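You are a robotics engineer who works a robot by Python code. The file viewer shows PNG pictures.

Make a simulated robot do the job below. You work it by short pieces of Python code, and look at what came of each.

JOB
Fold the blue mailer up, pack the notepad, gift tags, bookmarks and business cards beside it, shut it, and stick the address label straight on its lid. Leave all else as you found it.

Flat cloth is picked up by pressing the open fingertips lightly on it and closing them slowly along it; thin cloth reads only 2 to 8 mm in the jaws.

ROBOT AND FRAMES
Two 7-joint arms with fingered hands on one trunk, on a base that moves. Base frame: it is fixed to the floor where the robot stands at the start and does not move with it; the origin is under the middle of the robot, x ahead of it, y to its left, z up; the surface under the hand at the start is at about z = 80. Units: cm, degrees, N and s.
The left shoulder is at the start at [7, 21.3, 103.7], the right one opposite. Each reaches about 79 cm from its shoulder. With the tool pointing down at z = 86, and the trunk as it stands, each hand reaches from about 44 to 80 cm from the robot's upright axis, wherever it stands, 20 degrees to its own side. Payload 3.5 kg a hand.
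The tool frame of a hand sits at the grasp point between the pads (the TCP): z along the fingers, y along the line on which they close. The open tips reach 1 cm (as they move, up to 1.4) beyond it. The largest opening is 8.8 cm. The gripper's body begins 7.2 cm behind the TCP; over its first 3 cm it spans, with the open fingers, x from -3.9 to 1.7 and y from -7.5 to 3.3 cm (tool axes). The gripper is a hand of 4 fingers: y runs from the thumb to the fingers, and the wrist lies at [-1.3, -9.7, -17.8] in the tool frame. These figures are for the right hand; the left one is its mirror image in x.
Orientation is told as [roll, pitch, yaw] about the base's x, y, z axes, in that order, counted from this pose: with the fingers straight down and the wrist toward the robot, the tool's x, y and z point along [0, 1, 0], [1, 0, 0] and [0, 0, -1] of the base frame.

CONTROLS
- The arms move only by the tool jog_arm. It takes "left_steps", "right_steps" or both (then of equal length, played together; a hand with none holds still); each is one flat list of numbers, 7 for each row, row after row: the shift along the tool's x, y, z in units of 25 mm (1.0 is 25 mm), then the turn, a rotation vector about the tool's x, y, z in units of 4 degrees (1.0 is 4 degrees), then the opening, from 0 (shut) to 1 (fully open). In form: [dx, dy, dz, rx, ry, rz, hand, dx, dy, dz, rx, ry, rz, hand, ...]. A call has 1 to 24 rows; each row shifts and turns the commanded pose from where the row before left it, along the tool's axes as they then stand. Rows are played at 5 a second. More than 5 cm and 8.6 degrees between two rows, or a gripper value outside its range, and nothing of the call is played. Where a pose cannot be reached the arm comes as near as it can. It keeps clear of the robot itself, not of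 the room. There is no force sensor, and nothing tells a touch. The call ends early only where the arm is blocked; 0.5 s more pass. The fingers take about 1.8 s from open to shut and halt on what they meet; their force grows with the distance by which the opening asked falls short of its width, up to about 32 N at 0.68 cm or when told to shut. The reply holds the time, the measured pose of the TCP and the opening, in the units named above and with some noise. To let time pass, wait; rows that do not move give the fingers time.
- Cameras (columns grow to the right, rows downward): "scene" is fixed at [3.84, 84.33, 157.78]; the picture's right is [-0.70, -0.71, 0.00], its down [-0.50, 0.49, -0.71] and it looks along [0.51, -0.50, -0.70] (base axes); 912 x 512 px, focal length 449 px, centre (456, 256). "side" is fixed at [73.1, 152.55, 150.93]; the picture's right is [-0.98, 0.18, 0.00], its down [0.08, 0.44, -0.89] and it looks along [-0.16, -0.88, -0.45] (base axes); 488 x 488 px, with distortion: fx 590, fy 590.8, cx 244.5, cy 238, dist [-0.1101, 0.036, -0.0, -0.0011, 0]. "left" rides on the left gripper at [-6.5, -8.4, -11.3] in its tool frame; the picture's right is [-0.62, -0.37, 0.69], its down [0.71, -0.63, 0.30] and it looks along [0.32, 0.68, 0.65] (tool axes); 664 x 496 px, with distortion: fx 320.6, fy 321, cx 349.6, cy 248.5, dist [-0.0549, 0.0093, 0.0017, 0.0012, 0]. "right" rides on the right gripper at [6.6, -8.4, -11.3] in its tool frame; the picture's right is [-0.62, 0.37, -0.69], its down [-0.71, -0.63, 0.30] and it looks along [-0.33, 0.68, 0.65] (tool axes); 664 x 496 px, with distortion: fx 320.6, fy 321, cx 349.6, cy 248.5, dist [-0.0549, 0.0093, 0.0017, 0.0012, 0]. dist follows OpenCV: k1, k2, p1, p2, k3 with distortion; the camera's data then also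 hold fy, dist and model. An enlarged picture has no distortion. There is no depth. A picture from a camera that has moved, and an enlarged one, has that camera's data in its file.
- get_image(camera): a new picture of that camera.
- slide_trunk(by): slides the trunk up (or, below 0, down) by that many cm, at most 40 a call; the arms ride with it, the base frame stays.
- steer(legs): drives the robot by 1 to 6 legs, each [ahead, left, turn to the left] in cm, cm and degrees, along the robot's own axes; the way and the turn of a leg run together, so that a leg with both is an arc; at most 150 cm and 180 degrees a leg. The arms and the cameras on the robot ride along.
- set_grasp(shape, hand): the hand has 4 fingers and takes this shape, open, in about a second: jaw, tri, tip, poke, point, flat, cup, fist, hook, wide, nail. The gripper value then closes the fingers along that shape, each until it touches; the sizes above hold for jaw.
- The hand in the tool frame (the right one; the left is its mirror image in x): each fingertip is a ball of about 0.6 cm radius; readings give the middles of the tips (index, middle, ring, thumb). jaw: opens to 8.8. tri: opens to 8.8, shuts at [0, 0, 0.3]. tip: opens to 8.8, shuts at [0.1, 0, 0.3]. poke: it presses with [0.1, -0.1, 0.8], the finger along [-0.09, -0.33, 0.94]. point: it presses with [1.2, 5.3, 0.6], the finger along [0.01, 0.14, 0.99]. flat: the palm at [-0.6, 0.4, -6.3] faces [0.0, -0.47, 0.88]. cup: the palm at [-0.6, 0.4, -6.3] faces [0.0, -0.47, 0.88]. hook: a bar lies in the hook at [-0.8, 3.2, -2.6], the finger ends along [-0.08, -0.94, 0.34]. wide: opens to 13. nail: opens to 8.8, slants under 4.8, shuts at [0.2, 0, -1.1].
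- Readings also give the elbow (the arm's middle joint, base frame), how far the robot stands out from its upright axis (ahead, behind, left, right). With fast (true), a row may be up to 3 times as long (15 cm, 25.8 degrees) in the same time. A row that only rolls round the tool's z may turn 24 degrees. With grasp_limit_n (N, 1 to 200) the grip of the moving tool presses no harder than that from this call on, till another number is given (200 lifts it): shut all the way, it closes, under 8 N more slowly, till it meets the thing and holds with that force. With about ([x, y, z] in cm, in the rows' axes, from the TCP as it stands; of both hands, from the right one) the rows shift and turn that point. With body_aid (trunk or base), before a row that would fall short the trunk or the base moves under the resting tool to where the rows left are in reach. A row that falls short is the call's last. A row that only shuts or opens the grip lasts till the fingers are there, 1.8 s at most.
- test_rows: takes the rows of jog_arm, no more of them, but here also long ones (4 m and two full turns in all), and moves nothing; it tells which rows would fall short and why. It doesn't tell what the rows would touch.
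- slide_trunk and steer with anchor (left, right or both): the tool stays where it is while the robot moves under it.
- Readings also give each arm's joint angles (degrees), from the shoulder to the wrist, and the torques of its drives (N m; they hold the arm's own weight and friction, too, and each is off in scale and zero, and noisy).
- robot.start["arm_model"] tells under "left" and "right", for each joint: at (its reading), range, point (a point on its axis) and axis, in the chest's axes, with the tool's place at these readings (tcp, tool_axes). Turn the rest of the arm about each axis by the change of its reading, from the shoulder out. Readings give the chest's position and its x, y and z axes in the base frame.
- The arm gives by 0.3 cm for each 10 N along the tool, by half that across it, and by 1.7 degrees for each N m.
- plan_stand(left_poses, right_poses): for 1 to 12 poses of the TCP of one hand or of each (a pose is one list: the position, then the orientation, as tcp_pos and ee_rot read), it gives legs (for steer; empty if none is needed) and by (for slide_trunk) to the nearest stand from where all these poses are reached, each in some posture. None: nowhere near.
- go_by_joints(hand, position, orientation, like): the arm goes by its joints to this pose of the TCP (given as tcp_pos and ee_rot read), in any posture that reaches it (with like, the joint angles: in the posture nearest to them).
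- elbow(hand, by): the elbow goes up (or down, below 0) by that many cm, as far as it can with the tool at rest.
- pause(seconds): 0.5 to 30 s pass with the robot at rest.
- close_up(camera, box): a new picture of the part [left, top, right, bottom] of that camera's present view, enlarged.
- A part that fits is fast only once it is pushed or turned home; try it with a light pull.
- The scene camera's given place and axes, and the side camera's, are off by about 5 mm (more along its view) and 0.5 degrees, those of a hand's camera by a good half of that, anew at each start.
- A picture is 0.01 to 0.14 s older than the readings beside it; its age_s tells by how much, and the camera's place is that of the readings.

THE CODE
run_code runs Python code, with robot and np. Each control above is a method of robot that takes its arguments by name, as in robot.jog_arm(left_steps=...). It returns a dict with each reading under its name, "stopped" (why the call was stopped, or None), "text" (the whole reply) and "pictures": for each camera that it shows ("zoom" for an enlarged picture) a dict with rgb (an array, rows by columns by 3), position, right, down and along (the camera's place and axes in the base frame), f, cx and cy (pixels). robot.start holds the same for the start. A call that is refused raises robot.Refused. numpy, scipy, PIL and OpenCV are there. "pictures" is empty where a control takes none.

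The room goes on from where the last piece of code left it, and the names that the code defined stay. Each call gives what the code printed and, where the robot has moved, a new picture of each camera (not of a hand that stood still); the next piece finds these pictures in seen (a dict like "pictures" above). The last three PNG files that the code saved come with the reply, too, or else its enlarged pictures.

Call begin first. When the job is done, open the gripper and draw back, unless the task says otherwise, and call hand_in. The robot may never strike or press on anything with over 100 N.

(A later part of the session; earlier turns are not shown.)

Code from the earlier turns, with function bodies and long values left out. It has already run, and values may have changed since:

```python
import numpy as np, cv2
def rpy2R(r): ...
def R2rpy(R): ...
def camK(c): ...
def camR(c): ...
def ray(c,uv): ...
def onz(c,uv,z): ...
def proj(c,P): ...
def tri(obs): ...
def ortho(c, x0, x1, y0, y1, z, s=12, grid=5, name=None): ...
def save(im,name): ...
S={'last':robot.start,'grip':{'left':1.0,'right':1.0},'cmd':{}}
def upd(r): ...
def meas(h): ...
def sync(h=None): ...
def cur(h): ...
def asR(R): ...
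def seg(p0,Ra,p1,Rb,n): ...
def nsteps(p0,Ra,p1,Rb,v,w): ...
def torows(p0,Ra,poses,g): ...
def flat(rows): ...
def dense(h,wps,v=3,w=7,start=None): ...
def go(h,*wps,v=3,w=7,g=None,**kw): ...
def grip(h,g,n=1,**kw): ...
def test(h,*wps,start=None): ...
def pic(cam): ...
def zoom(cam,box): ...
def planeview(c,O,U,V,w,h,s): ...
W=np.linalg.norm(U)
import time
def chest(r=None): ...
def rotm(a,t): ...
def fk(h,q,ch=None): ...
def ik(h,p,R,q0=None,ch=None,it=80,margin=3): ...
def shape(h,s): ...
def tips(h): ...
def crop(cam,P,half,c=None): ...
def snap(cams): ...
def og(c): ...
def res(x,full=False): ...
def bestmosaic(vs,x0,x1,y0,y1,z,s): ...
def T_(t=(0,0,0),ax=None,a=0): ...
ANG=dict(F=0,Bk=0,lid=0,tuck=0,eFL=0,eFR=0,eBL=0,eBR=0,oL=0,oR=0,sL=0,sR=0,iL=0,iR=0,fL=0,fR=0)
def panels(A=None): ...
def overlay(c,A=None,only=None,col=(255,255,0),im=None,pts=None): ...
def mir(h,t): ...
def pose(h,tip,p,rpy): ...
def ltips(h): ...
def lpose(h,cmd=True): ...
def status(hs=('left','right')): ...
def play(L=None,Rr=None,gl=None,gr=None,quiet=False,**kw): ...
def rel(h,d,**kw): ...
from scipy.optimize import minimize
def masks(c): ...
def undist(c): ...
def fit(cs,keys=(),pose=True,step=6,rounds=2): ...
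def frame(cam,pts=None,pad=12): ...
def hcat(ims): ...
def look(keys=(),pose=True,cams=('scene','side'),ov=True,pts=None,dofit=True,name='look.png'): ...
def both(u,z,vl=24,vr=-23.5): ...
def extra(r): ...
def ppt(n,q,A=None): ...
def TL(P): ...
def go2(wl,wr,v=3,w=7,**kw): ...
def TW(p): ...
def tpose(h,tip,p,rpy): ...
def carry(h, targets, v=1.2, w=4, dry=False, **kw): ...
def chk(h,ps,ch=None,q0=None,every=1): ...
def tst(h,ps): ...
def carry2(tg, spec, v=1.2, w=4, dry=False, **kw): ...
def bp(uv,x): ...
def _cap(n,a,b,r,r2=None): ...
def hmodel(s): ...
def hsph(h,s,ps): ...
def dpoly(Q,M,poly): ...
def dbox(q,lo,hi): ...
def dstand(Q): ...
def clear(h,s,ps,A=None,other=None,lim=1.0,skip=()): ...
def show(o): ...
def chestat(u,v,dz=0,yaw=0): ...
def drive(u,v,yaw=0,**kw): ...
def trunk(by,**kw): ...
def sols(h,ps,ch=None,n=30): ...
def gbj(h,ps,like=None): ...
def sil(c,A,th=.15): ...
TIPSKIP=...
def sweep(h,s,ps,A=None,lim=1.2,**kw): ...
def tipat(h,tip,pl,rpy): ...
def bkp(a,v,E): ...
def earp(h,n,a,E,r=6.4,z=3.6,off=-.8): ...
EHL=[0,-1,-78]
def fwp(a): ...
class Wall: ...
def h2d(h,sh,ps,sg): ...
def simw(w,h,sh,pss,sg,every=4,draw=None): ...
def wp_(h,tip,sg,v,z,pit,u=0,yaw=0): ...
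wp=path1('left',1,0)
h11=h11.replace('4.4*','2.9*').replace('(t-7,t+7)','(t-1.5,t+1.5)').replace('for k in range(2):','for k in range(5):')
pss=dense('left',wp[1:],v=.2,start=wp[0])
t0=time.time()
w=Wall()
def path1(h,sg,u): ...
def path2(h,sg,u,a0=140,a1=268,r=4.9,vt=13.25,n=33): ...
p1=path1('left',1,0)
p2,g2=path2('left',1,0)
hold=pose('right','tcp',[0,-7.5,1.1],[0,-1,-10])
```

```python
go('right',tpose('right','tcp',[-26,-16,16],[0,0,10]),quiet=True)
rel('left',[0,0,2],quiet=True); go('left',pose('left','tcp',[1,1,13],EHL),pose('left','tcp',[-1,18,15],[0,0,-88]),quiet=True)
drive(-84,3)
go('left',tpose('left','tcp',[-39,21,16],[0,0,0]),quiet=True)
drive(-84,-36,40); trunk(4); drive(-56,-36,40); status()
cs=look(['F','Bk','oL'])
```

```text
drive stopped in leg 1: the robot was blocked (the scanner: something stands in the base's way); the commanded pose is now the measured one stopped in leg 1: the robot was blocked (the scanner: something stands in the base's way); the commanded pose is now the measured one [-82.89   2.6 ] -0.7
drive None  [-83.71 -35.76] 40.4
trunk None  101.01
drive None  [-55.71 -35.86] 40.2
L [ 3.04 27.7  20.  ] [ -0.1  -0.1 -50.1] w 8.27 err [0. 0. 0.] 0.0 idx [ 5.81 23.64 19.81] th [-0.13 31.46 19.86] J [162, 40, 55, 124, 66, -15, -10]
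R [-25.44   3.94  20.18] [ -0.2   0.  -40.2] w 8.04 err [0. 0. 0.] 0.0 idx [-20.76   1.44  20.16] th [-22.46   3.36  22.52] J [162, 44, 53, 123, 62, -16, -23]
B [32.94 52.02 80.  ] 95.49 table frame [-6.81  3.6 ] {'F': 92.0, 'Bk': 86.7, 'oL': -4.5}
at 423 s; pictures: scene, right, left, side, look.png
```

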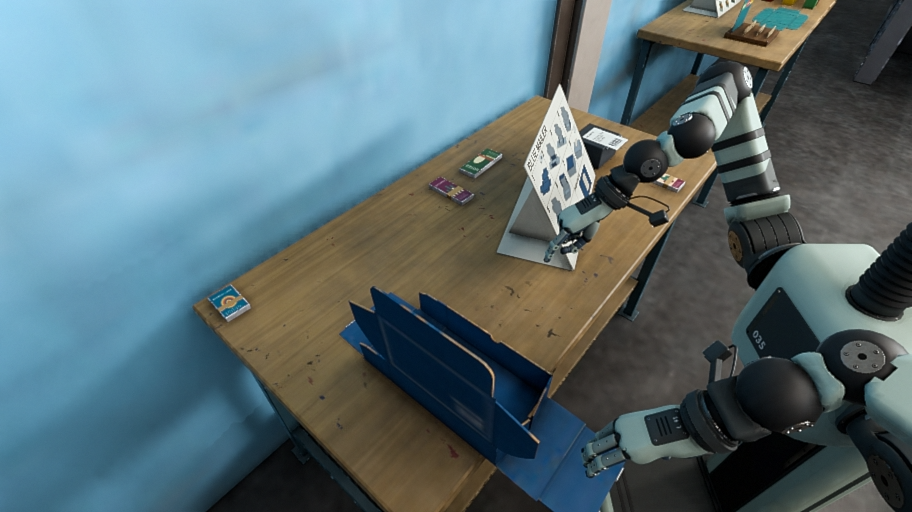

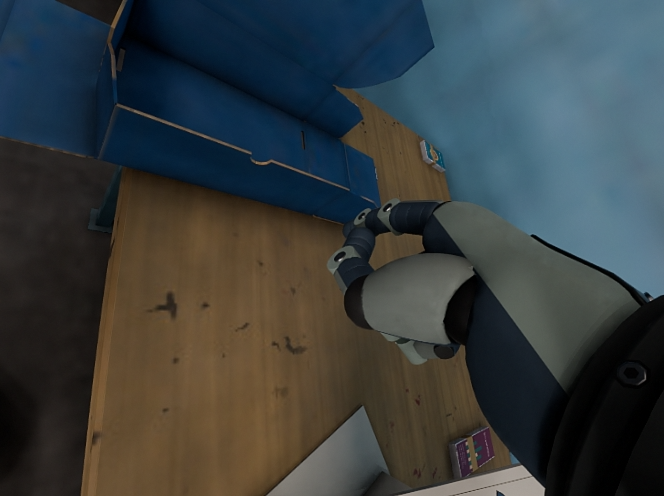

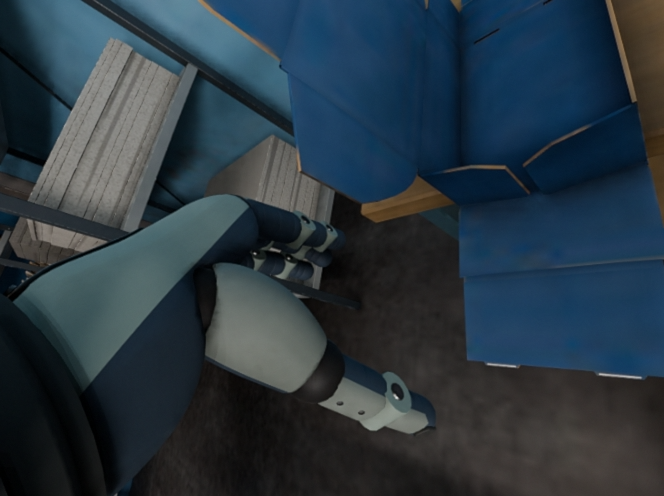

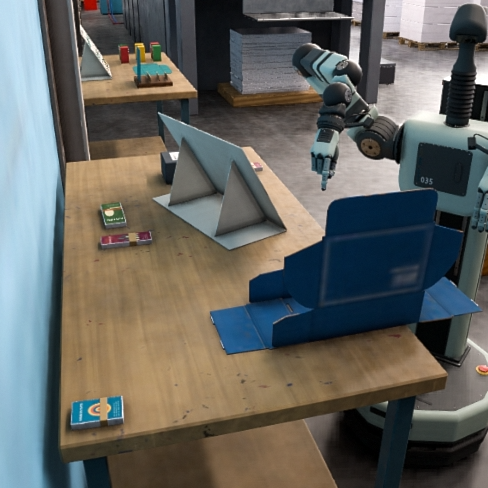

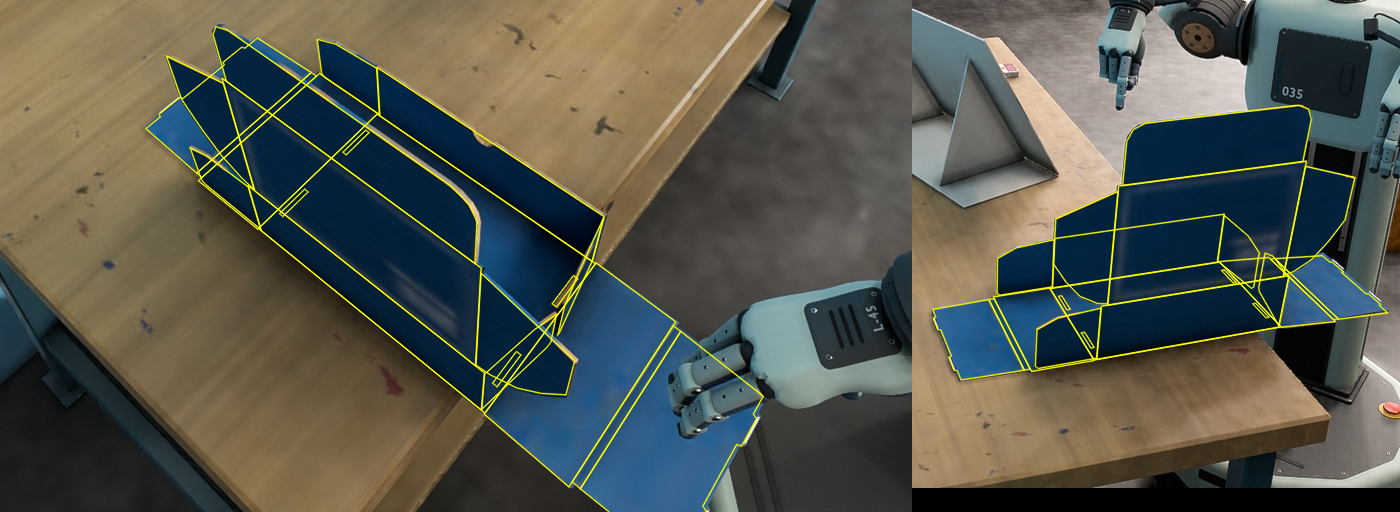

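```python
shape('right','jaw'); shape('left','nail'); grip('left',.54,n=3,quiet=True)
EH=[0,-1,-10]
ps=dense('right',[pose('right','tcp',[-8,-6,14],EH),pose('right','tcp',[-.5,-7.5,11],EH),pose('right','tcp',[-.5,-7.5,1.7],EH)]); sweep('right',1.0,ps,skip=TIPSKIP)
play(Rr=ps,quiet=True); rel('right',[0,0,-1.45],v=.3)
wp=[wp_('left','nthumb',1,30.5,10,-10,yaw=15),wp_('left','nthumb',1,30.8,1,-24),wp_('left','nthumb',1,30.6,-2.4,-28),wp_('left','nthumb',1,28,-2.4,-28)]
ps=dense('left',wp,v=1.5); sweep('left','nail',ps); chk('left',ps); tst('left',ps)
```

```text
right clear: 
R [-0.55 -7.59  1.14] [ -0.1  -2.  -10.1] w 8.19 err [-0.05 -0.09  0.89] 1.0 idx [ 4.27 -7.87  1.11] th [-5.48 -6.7   0.8 ] J [107, 10, 48, 53, 23, -26, -63]
left clear: idxT/iL:0.3 thT/iL:0.5 th2/iL:0.5 th3/iL:0.5 mid2/iL:0.6 mid3/iL:0.6 th1/iL:0.9 idxT/sL:1.1 ring2/iL:1.2
left worst 0.76 min [  19.   42.   50.  127.   13.  -11. -106.] max [160.  80. 144. 141.  81.  23. -11.]
left every row is in reach
at 432 s; pictures: scene, right, left, side
```

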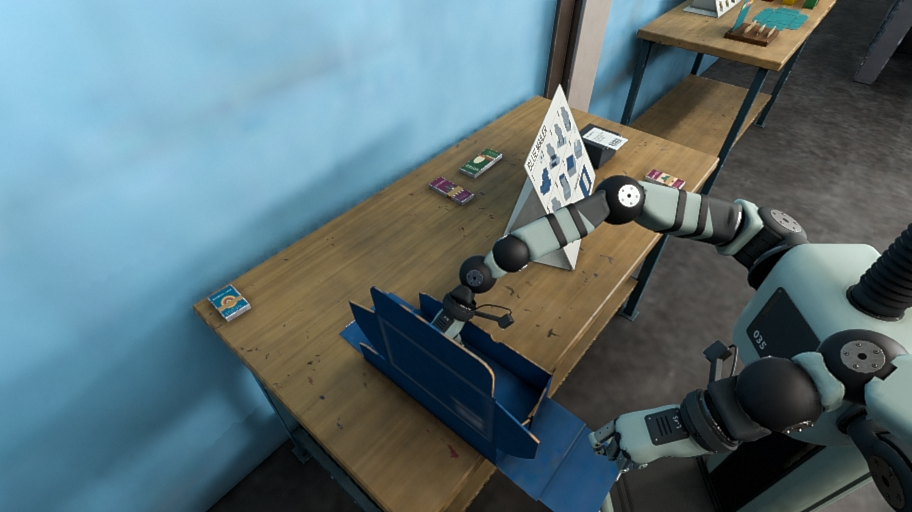

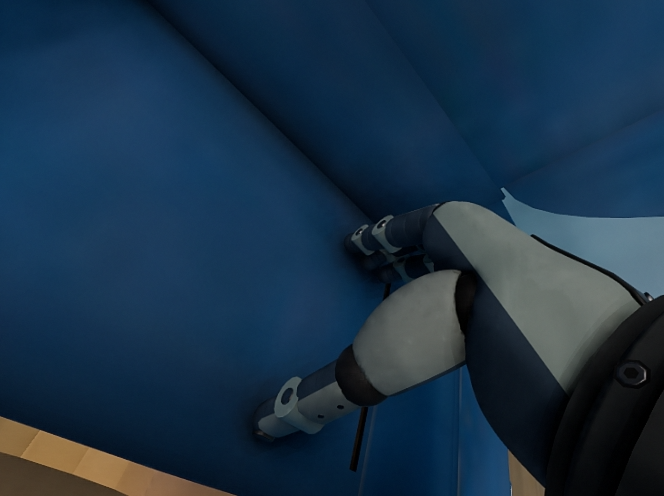

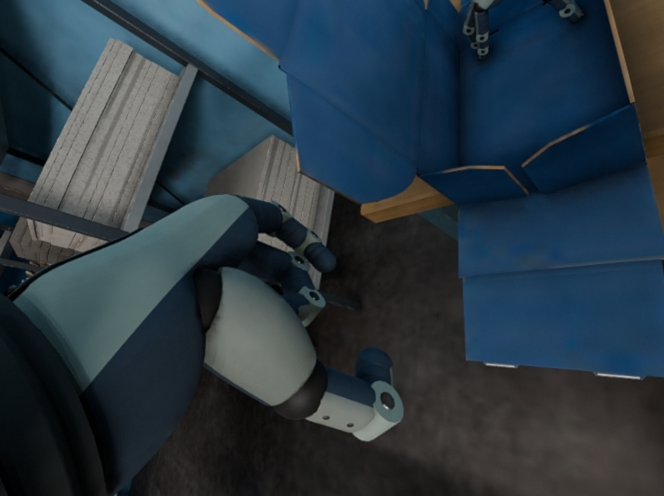

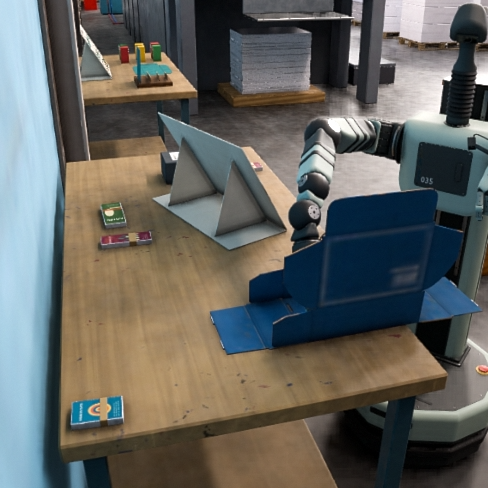

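```python
def path1(h,sg,u,yw=0):
    K=[(28,-1.2,-26),(27.9,1,-22),(27.3,4,-22),(25.8,7,-20),(23.6,9.8,-18),(20.8,12.2,-15),(17.5,13.9,-14),(14,14.7,-14),(11,14.6,-14),(8.7,13.4,-12),(7.4,11.2,-6),(7.1,9,0),(7.4,7.2,5)]
    return [wp_(h,'nthumb',sg,v,z,p,u,yaw=np.interp(v,[16,26],[0,yw])) for v,z,p in K]
p1=path1('left',1,0,-18)
wp=[wp_('left','nthumb',1,30,10,-5,u=3,yaw=5),wp_('left','nthumb',1,30.6,1,-22,u=1,yaw=-18),wp_('left','nthumb',1,30.4,-2.4,-28,yaw=-18),wp_('left','nthumb',1,28.05,-2.4,-28,yaw=-18)]
ps=dense('left',wp,v=1.5); sweep('left','nail',ps); chk('left',ps+p1); tst('left',wp+p1)
play(L=ps); c1=pic('left')
go('left',*p1[:5],v=.8)
ANG.update(oL=32,sL=13,iL=12); cs=look(['oL','iL'],pose=False); save(hcat([c1['rgb']]),'a.png')
```

```text
left clear: idxT/iL:0.3 thT/iL:0.5 th3/iL:0.5 th2/iL:0.5 mid2/iL:0.6 mid3/iL:0.6 th1/iL:0.9 ring2/iL:1.1 ring3/iL:1.1
left worst 0.01 min [ 114.    9.   36.   76.   -4.  -20. -106.] max [159.  77.  55. 133.  64.   2. -14.]
left every row is in reach
L [-1.13 24.97 -1.96] [   0.   -28.  -108.1] w 4.86 err [-0.09 -0.08 -0.06] 0.1 idx [-1.73 22.89  0.42] th [-0.16 27.98 -2.43] J [113, 71, 39, 128, -3, -1, -103]
L [-0.95 20.37  9.65] [   0.2  -18.4 -103.8] w 4.78 err [-0.13 -0.13 -0.09] 0.4 idx [-1.48 17.9  11.64] th [-0.11 23.51  9.74] J [135, 57, 48, 126, 21, -2, -71]
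B [32.94 52.02 80.  ] 95.49 table frame [-6.81  3.6 ] {'oL': 32.2, 'iL': 10.9}
at 442 s; pictures: scene, right, left, side, look.png, a.png
```

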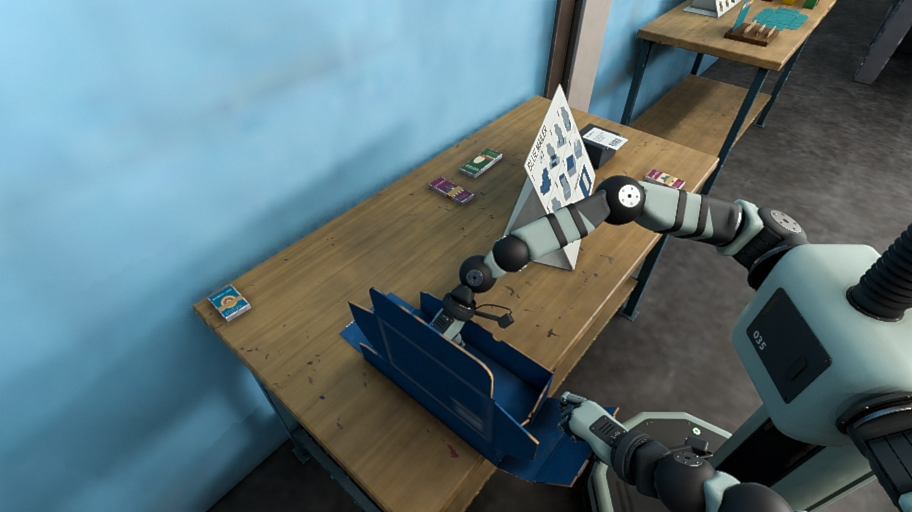

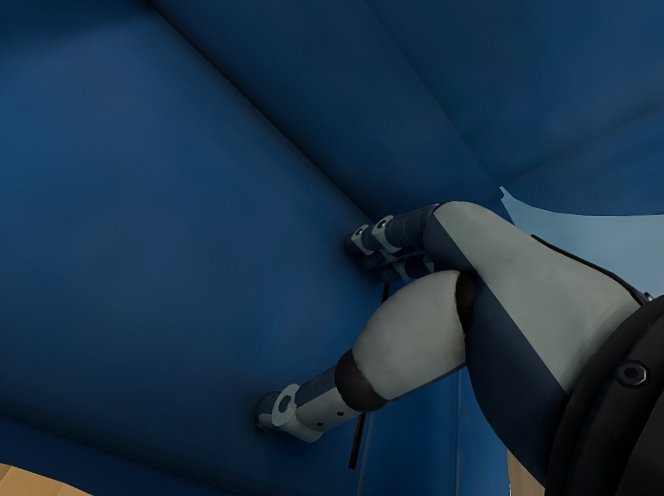

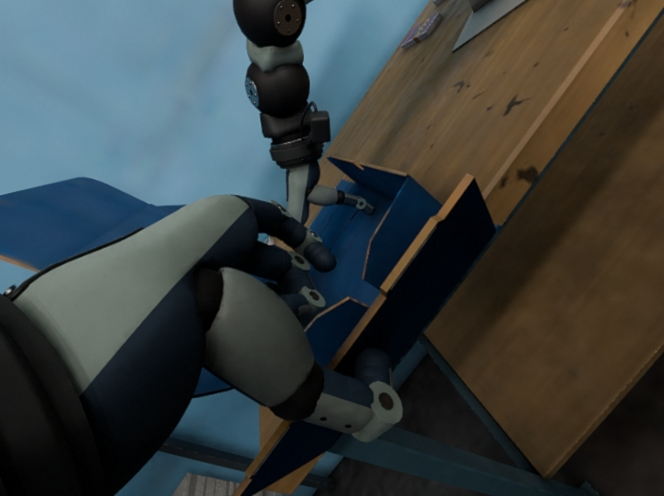

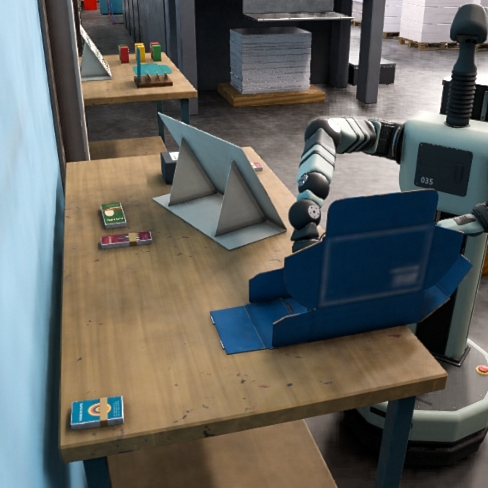

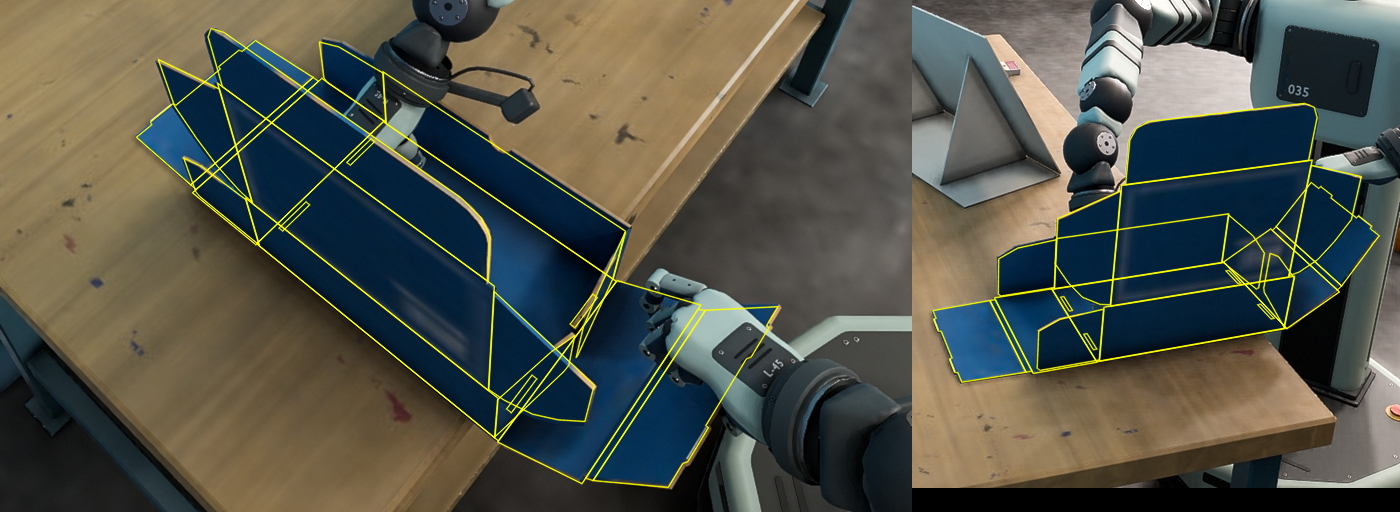

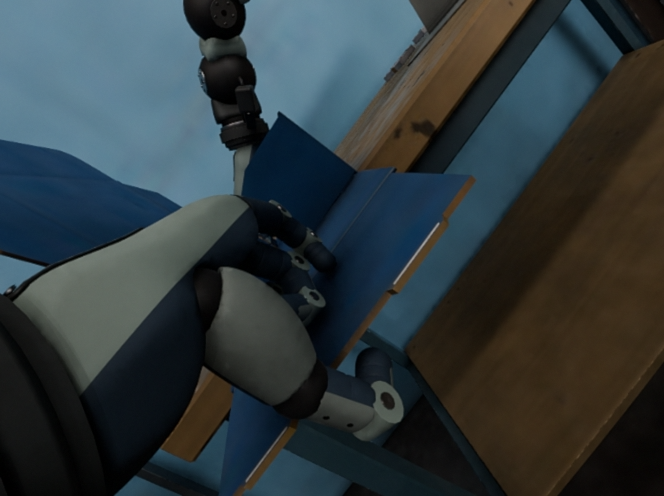

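```python
go('left',*p1[5:9],v=.8); c1=pic('left'); c2=frame('scene')
go('left',*p1[9:11],v=.7); c3=pic('left')
ANG.update(oL=86,sL=45,iL=35); cs=look(['oL','iL'],pose=True); save(hcat([c1['rgb'],c2['rgb']]),'a.png')
```

```text
L [-0.25  7.76 14.34] [  0.1 -14.1 -90.2] w 4.75 err [-0.19 -0.05  0.03] 0.2 idx [-0.19  5.09 16.14] th [-0.23 10.9  14.63] J [132, 29, 56, 101, 28, -3, -48]
L [-0.25  4.28 10.48] [ -0.1  -6.1 -90.1] w 4.7 err [-0.19  0.01  0.01] 0.2 idx [-0.18  1.39 11.89] th [-0.23  7.35 11.21] J [126, 17, 54, 86, 30, -11, -48]
B [32.84 52.02 80.  ] 95.41 table frame [-6.91  3.6 ] {'oL': 88.1, 'iL': 26.1}
at 452 s; pictures: scene, left, side, look.png, a.png
```

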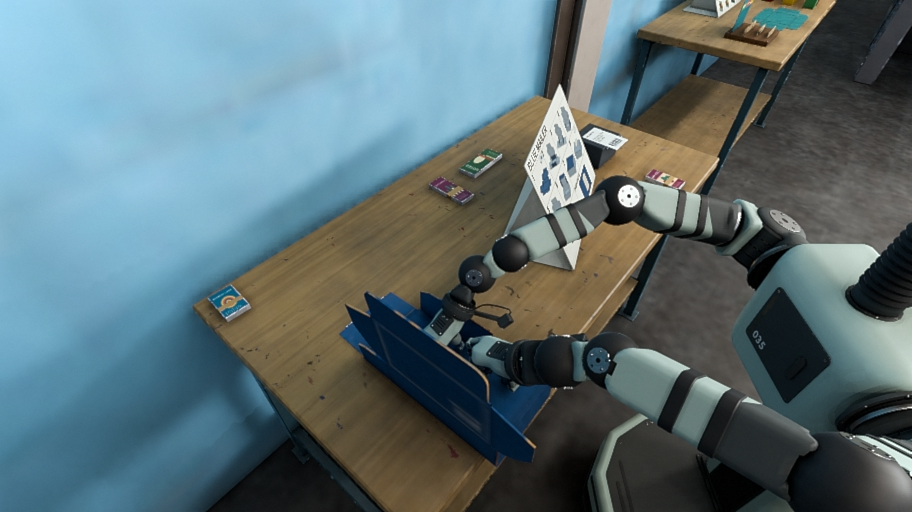

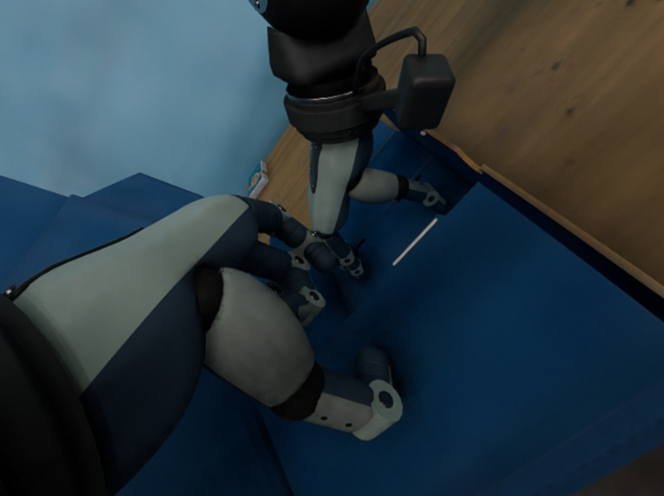

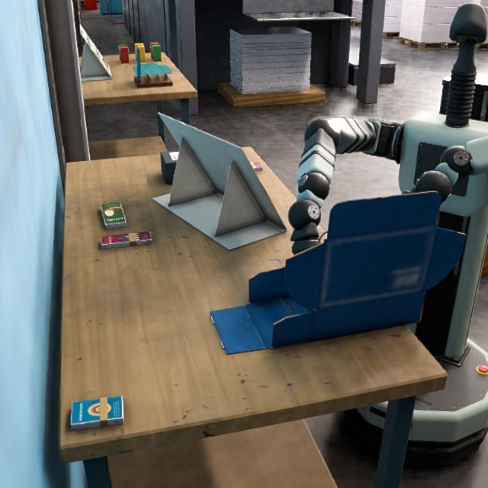

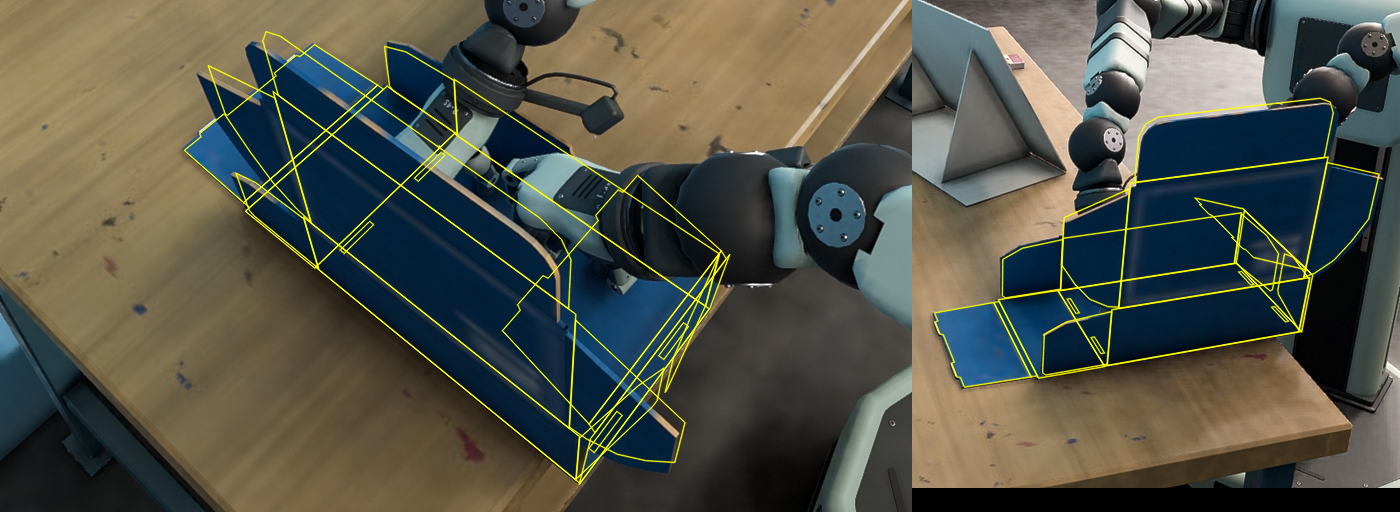

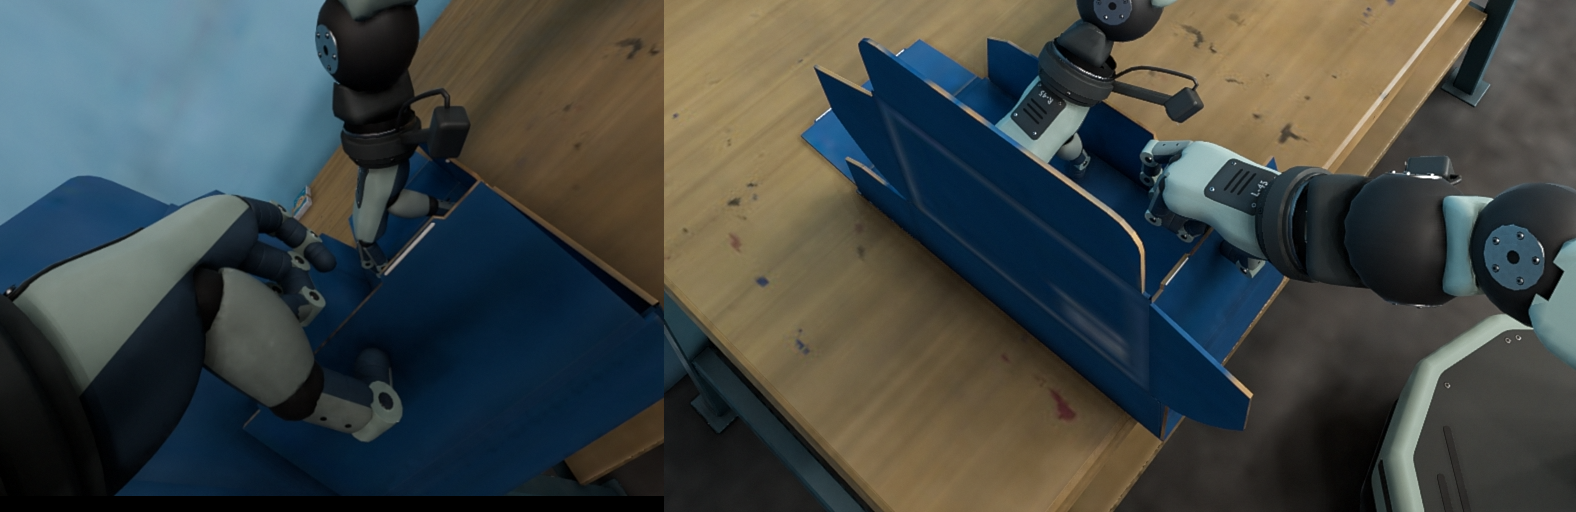

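```python
fit(cs,['Bk','lid','F'],pose=False)
z1=crop('side',W([6,12,6]),35); z2=crop('scene',W([6,12,6]),35)
save(hcat([z1['rgb'],z2['rgb']]),'a.png'); print(TL(fk('left',S['last']['left_joint angles'])[2]), Lc(fk('left',S['last']['left_joint angles'])[2]))
```

```text
B [32.84 52.02 80.  ] 95.41 table frame [-6.91  3.6 ] {'Bk': 89.2, 'lid': -7.4, 'F': 87.6}
[[-59.9  -20.3   20.93]
 [-64.26 -15.15  20.92]
 [-60.77  -8.72  25.9 ]
 [-49.97   5.57  36.58]
 [-28.25   3.34  31.8 ]
 [-22.74   4.41  27.24]
 [-18.97   4.44  23.23]] [[-23.29  53.27  20.93]
 [-18.09  57.57  20.92]
 [-11.7   54.    25.9 ]
 [  2.46  43.03  36.58]
 [ -0.02  21.34  31.8 ]
 [  0.99  15.82  27.24]
 [  0.98  12.05  23.23]]
at 454 s; pictures: a.png
```

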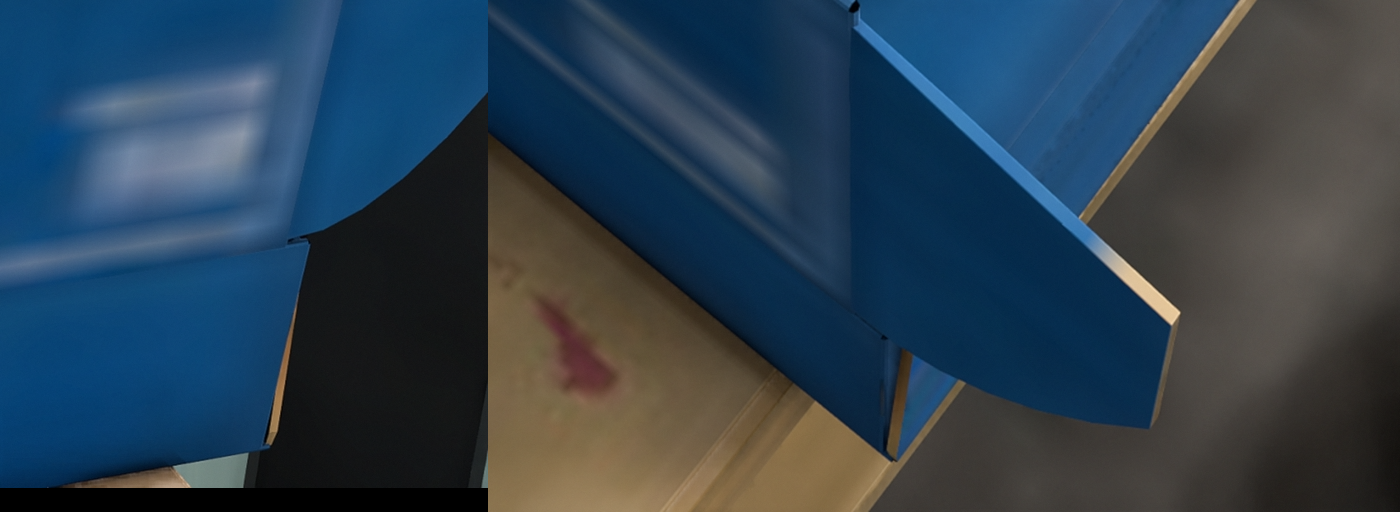

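```python
go('left',*p1[11:13],v=.6); c1=pic('left'); c2=frame('scene')
go('left',p1[11],p1[10],p1[9],wp_('left','nthumb',1,12,15.5,-14),wp_('left','nthumb',1,17,17,-16),v=1.2)
rel('left',[0,2,4],quiet=True)
ANG.update(oL=58,sL=33,iL=28); cs=look(['oL','sL','iL','Bk','lid'],pose=False); save(hcat([c1['rgb'],c2['rgb']]),'a.png')
```

```text
L [-0.11  4.34  5.86] [  0.    4.9 -89.8] w 4.73 err [-0.04 -0.03 -0.03] 0.1 idx [-0.03  1.23  6.69] th [-0.11  7.21  7.16] J [122, 9, 51, 76, 34, -20, -49]
L [-0.13 13.78 16.75] [ -0.  -16.4 -89.7] w 4.8 err [-0.07 -0.01 -0.08] 0.5 idx [-0.05 11.19 18.65] th [-0.11 17.07 17.  ] J [139, 41, 57, 114, 32, -1, -48]
B [32.84 52.02 80.  ] 95.41 table frame [-6.91  3.6 ] {'oL': 67.6, 'sL': 20.4, 'iL': 33.1, 'Bk': 87.9, 'lid': -4.8}
at 464 s; pictures: scene, left, side, look.png, a.png
```

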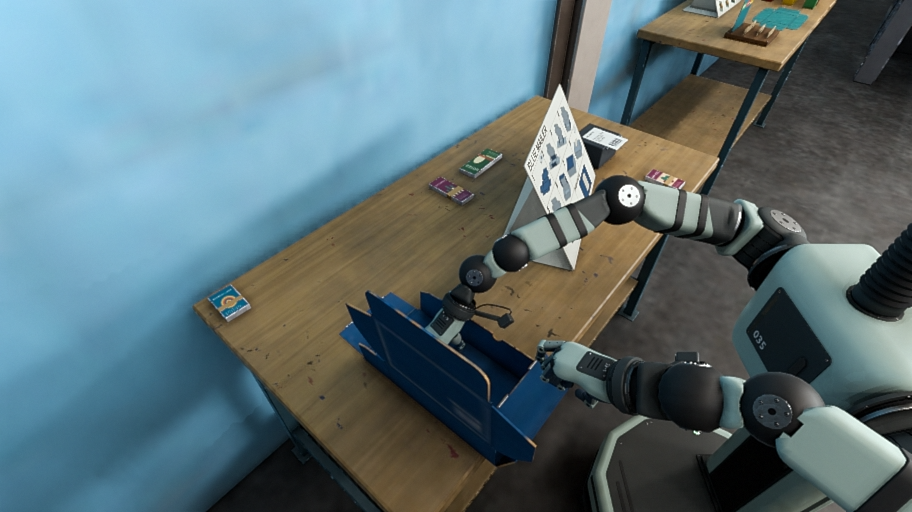

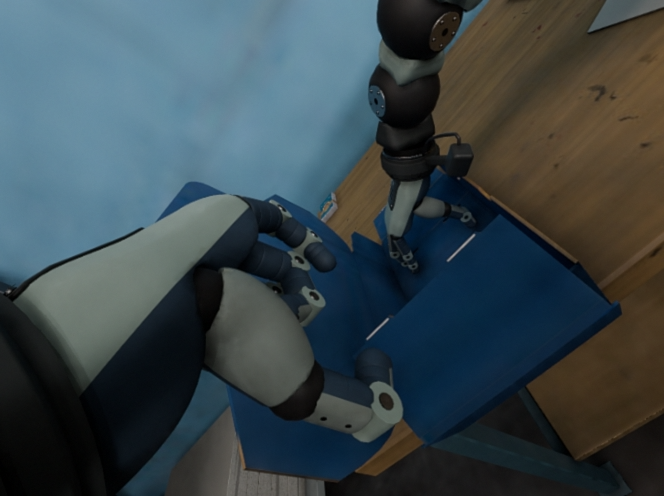

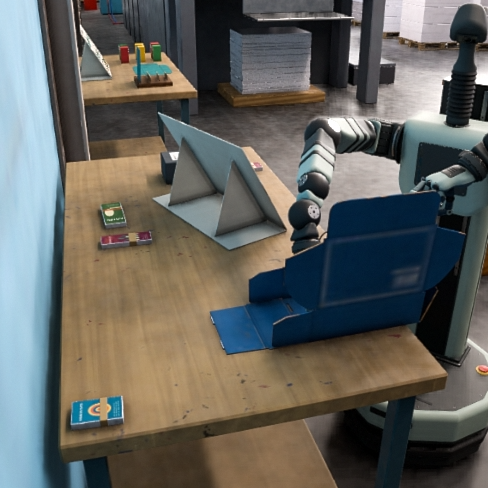

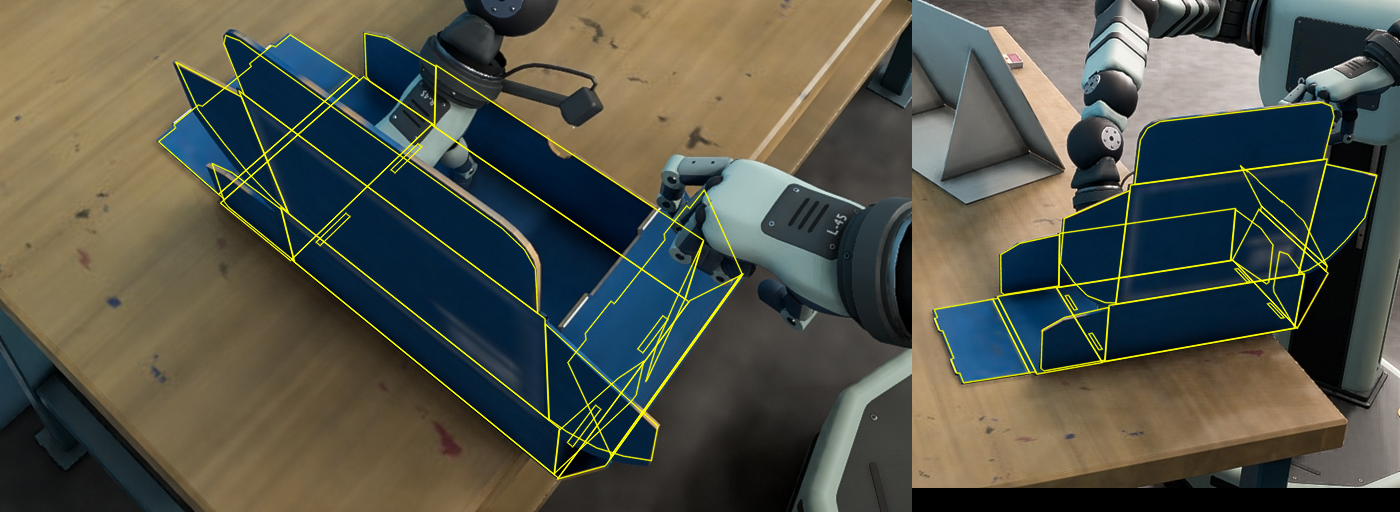

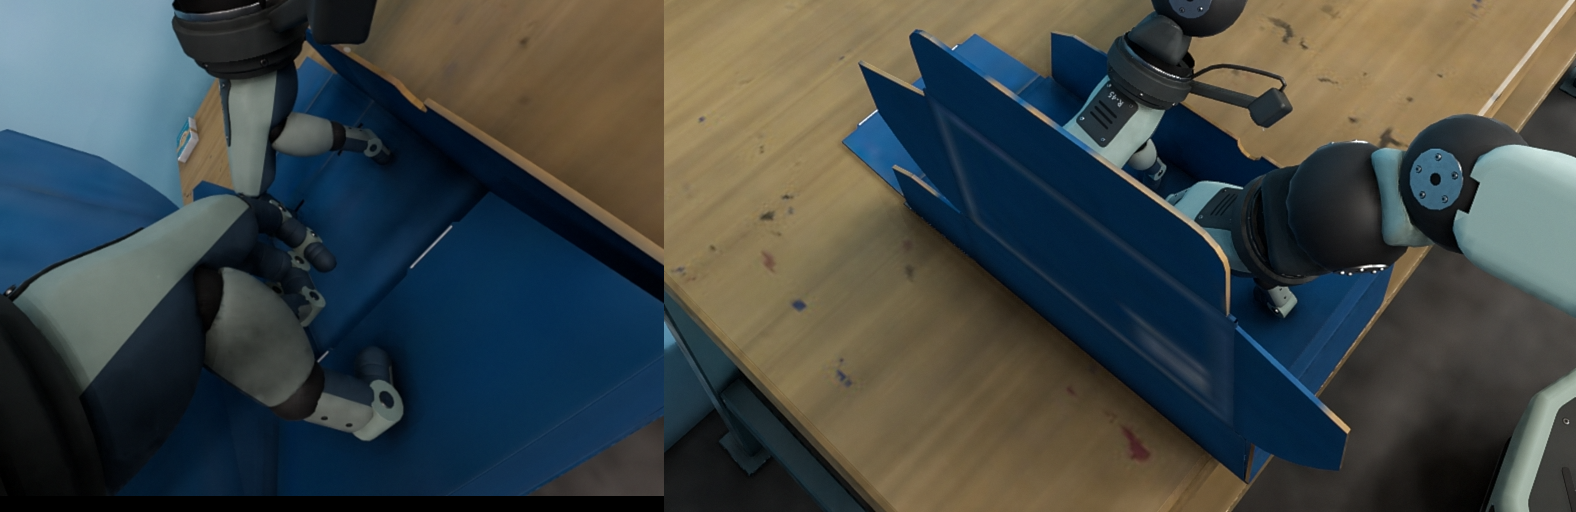

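```python
cl=pic('left')
for a,b in [((461,247),(647,221)),((378,329),(573,312))]:
    p,e=tri([(cl,a),(cs[0],b)]); print(Lc(p),e)
ANG.update(sL=35,iL=35); 
for k in [(67,35,35),(65,38,38)]: print(k,ppt('iL',[0,7.8,0],dict(zip(('oL','sL','iL'),k))))
p2,g2=path2('left',1,0,a0=150,r=4.9)
print(lpose('left'), Lc(p2[0][0]), R2rpy(BR_().T@p2[0][1]), g2[0])
# approach: same posture, thumb further out, fingers above the flap
def shifted(ps,dv,dz): return (ps[0]+BR_()@np.array([0,dv,dz]),ps[1])
app=[shifted(p2[0],5.5,6),shifted(p2[0],4.6,1.8),shifted(p2[0],2.2,.9),p2[0]]
pss=dense('left',app[1:]+p2[1:],v=.2,start=app[0]); 
gg=[g2[0]]*(len(pss)-len(dense('left',p2[1:],v=.2,start=p2[0]))); 
for i in range(1,len(p2)): gg+=list(np.linspace(g2[i-1],g2[i],nsteps(*p2[i-1],*p2[i],.2,7)+1)[1:])
w=Wall((66,35,35),(75,42,42)); simw(w,'left',[round(g,2) for g in gg],pss,1,every=7,draw='a.png'); print(w.th)
chk('left',app+p2)
```

```text
[-4.13  9.58 13.42] [0.21, 0.21]
[ 4.4   9.79 13.72] [0.02, 0.02]
(67, 35, 35) [ 0.    9.69 13.37]
(65, 38, 38) [ 0.    9.57 12.84]
(array([-0.06, 15.8 , 20.83]), array([  0., -16., -90.])) [ 0.   10.77  9.09] [  0.   -43.14 -90.  ] 0.6697588602673767
[87.83 77.98 99.26]
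left worst 0.05 min [110.  22.  51.  97. -15.  -9. -86.] max [125.  62.  54. 132.  36.  27. -50.]
at 466 s; pictures: a.png
```

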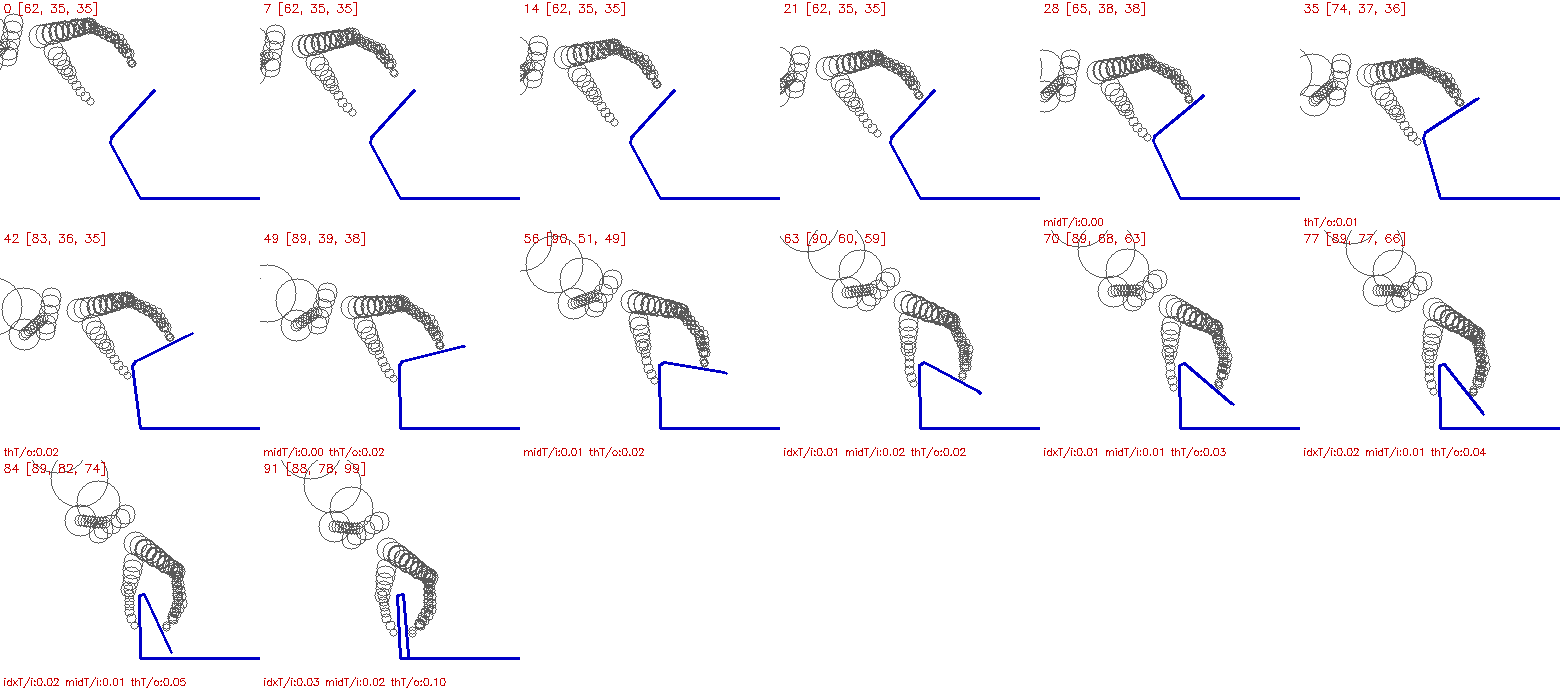

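```python
h12=r'''
def jaw2(h,sg,u,th,f,yaw=0):
    th=np.array(th,float); d=np.array(f)-th; D=np.linalg.norm(d); g=float(np.clip((D-1.3)/8.7,0,1))
    pit=-np.degrees(np.arctan2(d[1],-d[0]))-np.degrees(.1/D)
    return pose(h,np.array([0,-.7-4.3*g,.2]),[u,sg*th[0],th[1]],[0,pit,-90*sg+yaw]),g
def rollp(h,sg,u,a,r=4.9,vt=13.25):
    t=np.radians(a); f=np.array([11.85,8.2])+r*np.array([np.cos(t),np.sin(t)])+.75*np.array([np.sin(t),-np.cos(t)])
    return jaw2(h,sg,u,[vt,np.interp(a,[140,200,240,270],[6.6,6,4.6,3.5])],f)
def gog(h,wg,v=.8,w=4,**kw):
    ps=[];gs=[];a=cur(h);g0=S['grip'][h];gl=g0
    for b,g1 in wg:
        n=max(nsteps(*a,*b,v,w),int(np.ceil(abs(g1-g0)/.07))); ps+=seg(*a,*b,n)
        for g in np.linspace(g0,g1,n+1)[1:]:
            if abs(g-gl)>=.036: gl=float(g)
            gs.append(gl)
        a,g0=b,g1
    return play(L=ps,gl=gs,**kw) if h=='left' else play(Rr=ps,gr=gs,**kw)
'''
open('h12.py','w').write(h12); exec(h12)
shape('left','jaw')
app=[jaw2('left',1,-.5,*k) for k in [((20,13),(12.6,19.7)),((18.5,8.5),(12,16)),((17.3,6.2),(11,14)),((15.5,6.3),(9.5,13)),((13.8,6.5),(8.2,11.9))]]
sweep('left',1.0,dense('left',[a[0] for a in app[:3]],v=1)); chk('left',[a[0] for a in app])
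gog('left',app[:3],v=1.5,w=6); gog('left',app[3:]+[rollp('left',1,-.5,a) for a in (150,160,170,180)]); c1=pic('left')
gog('left',[rollp('left',1,-.5,a) for a in (190,200,210,220,230)])
ANG.update(oL=90,sL=75,iL=65); cs=look(['Bk','lid','F'],pose=True); save(hcat([c1['rgb'],cs[0]['rgb']]),'a.png')
```

```text
left clear: midT/iL:0.7 idxT/iL:0.8 ringT/iL:1.0
left worst 0 min [ 104.   50.   51.  122.  -30.   24. -101.] max [128.  62.  54. 132.   3.  28. -73.]
L [-0.52 14.19 10.09] [ -0.1 -51.7 -89.6] w 8.53 err [-0.02 -0.16 -0.15] 0.3 idx [-1.02 11.03 13.83] th [-0.57 17.19  6.1 ] J [105, 57, 50, 128, -31, 26, -101]
L [-0.55 10.06  7.85] [  0.3 -24.7 -90.1] w 5.83 err [-0.05 -0.13  0.04] 0.4 idx [-1.18  6.67  9.09] th [-0.56 13.25  6.18] J [121, 40, 54, 115, 14, 19, -61]
L [-0.53 10.45  5.21] [ -0.1  -1.2 -90.1] w 3.88 err [-0.03 -0.22  0.02] 0.4 idx [-1.05  7.95  4.94] th [-0.53 12.99  4.86] J [125, 25, 53, 101, 33, -4, -49]
B [32.99 52.06 80.  ] 95.33 table frame [-6.75  3.63] {'Bk': 87.3, 'lid': -3.1, 'F': 88.0}
at 478 s; pictures: scene, left, side, look.png, a.png
```

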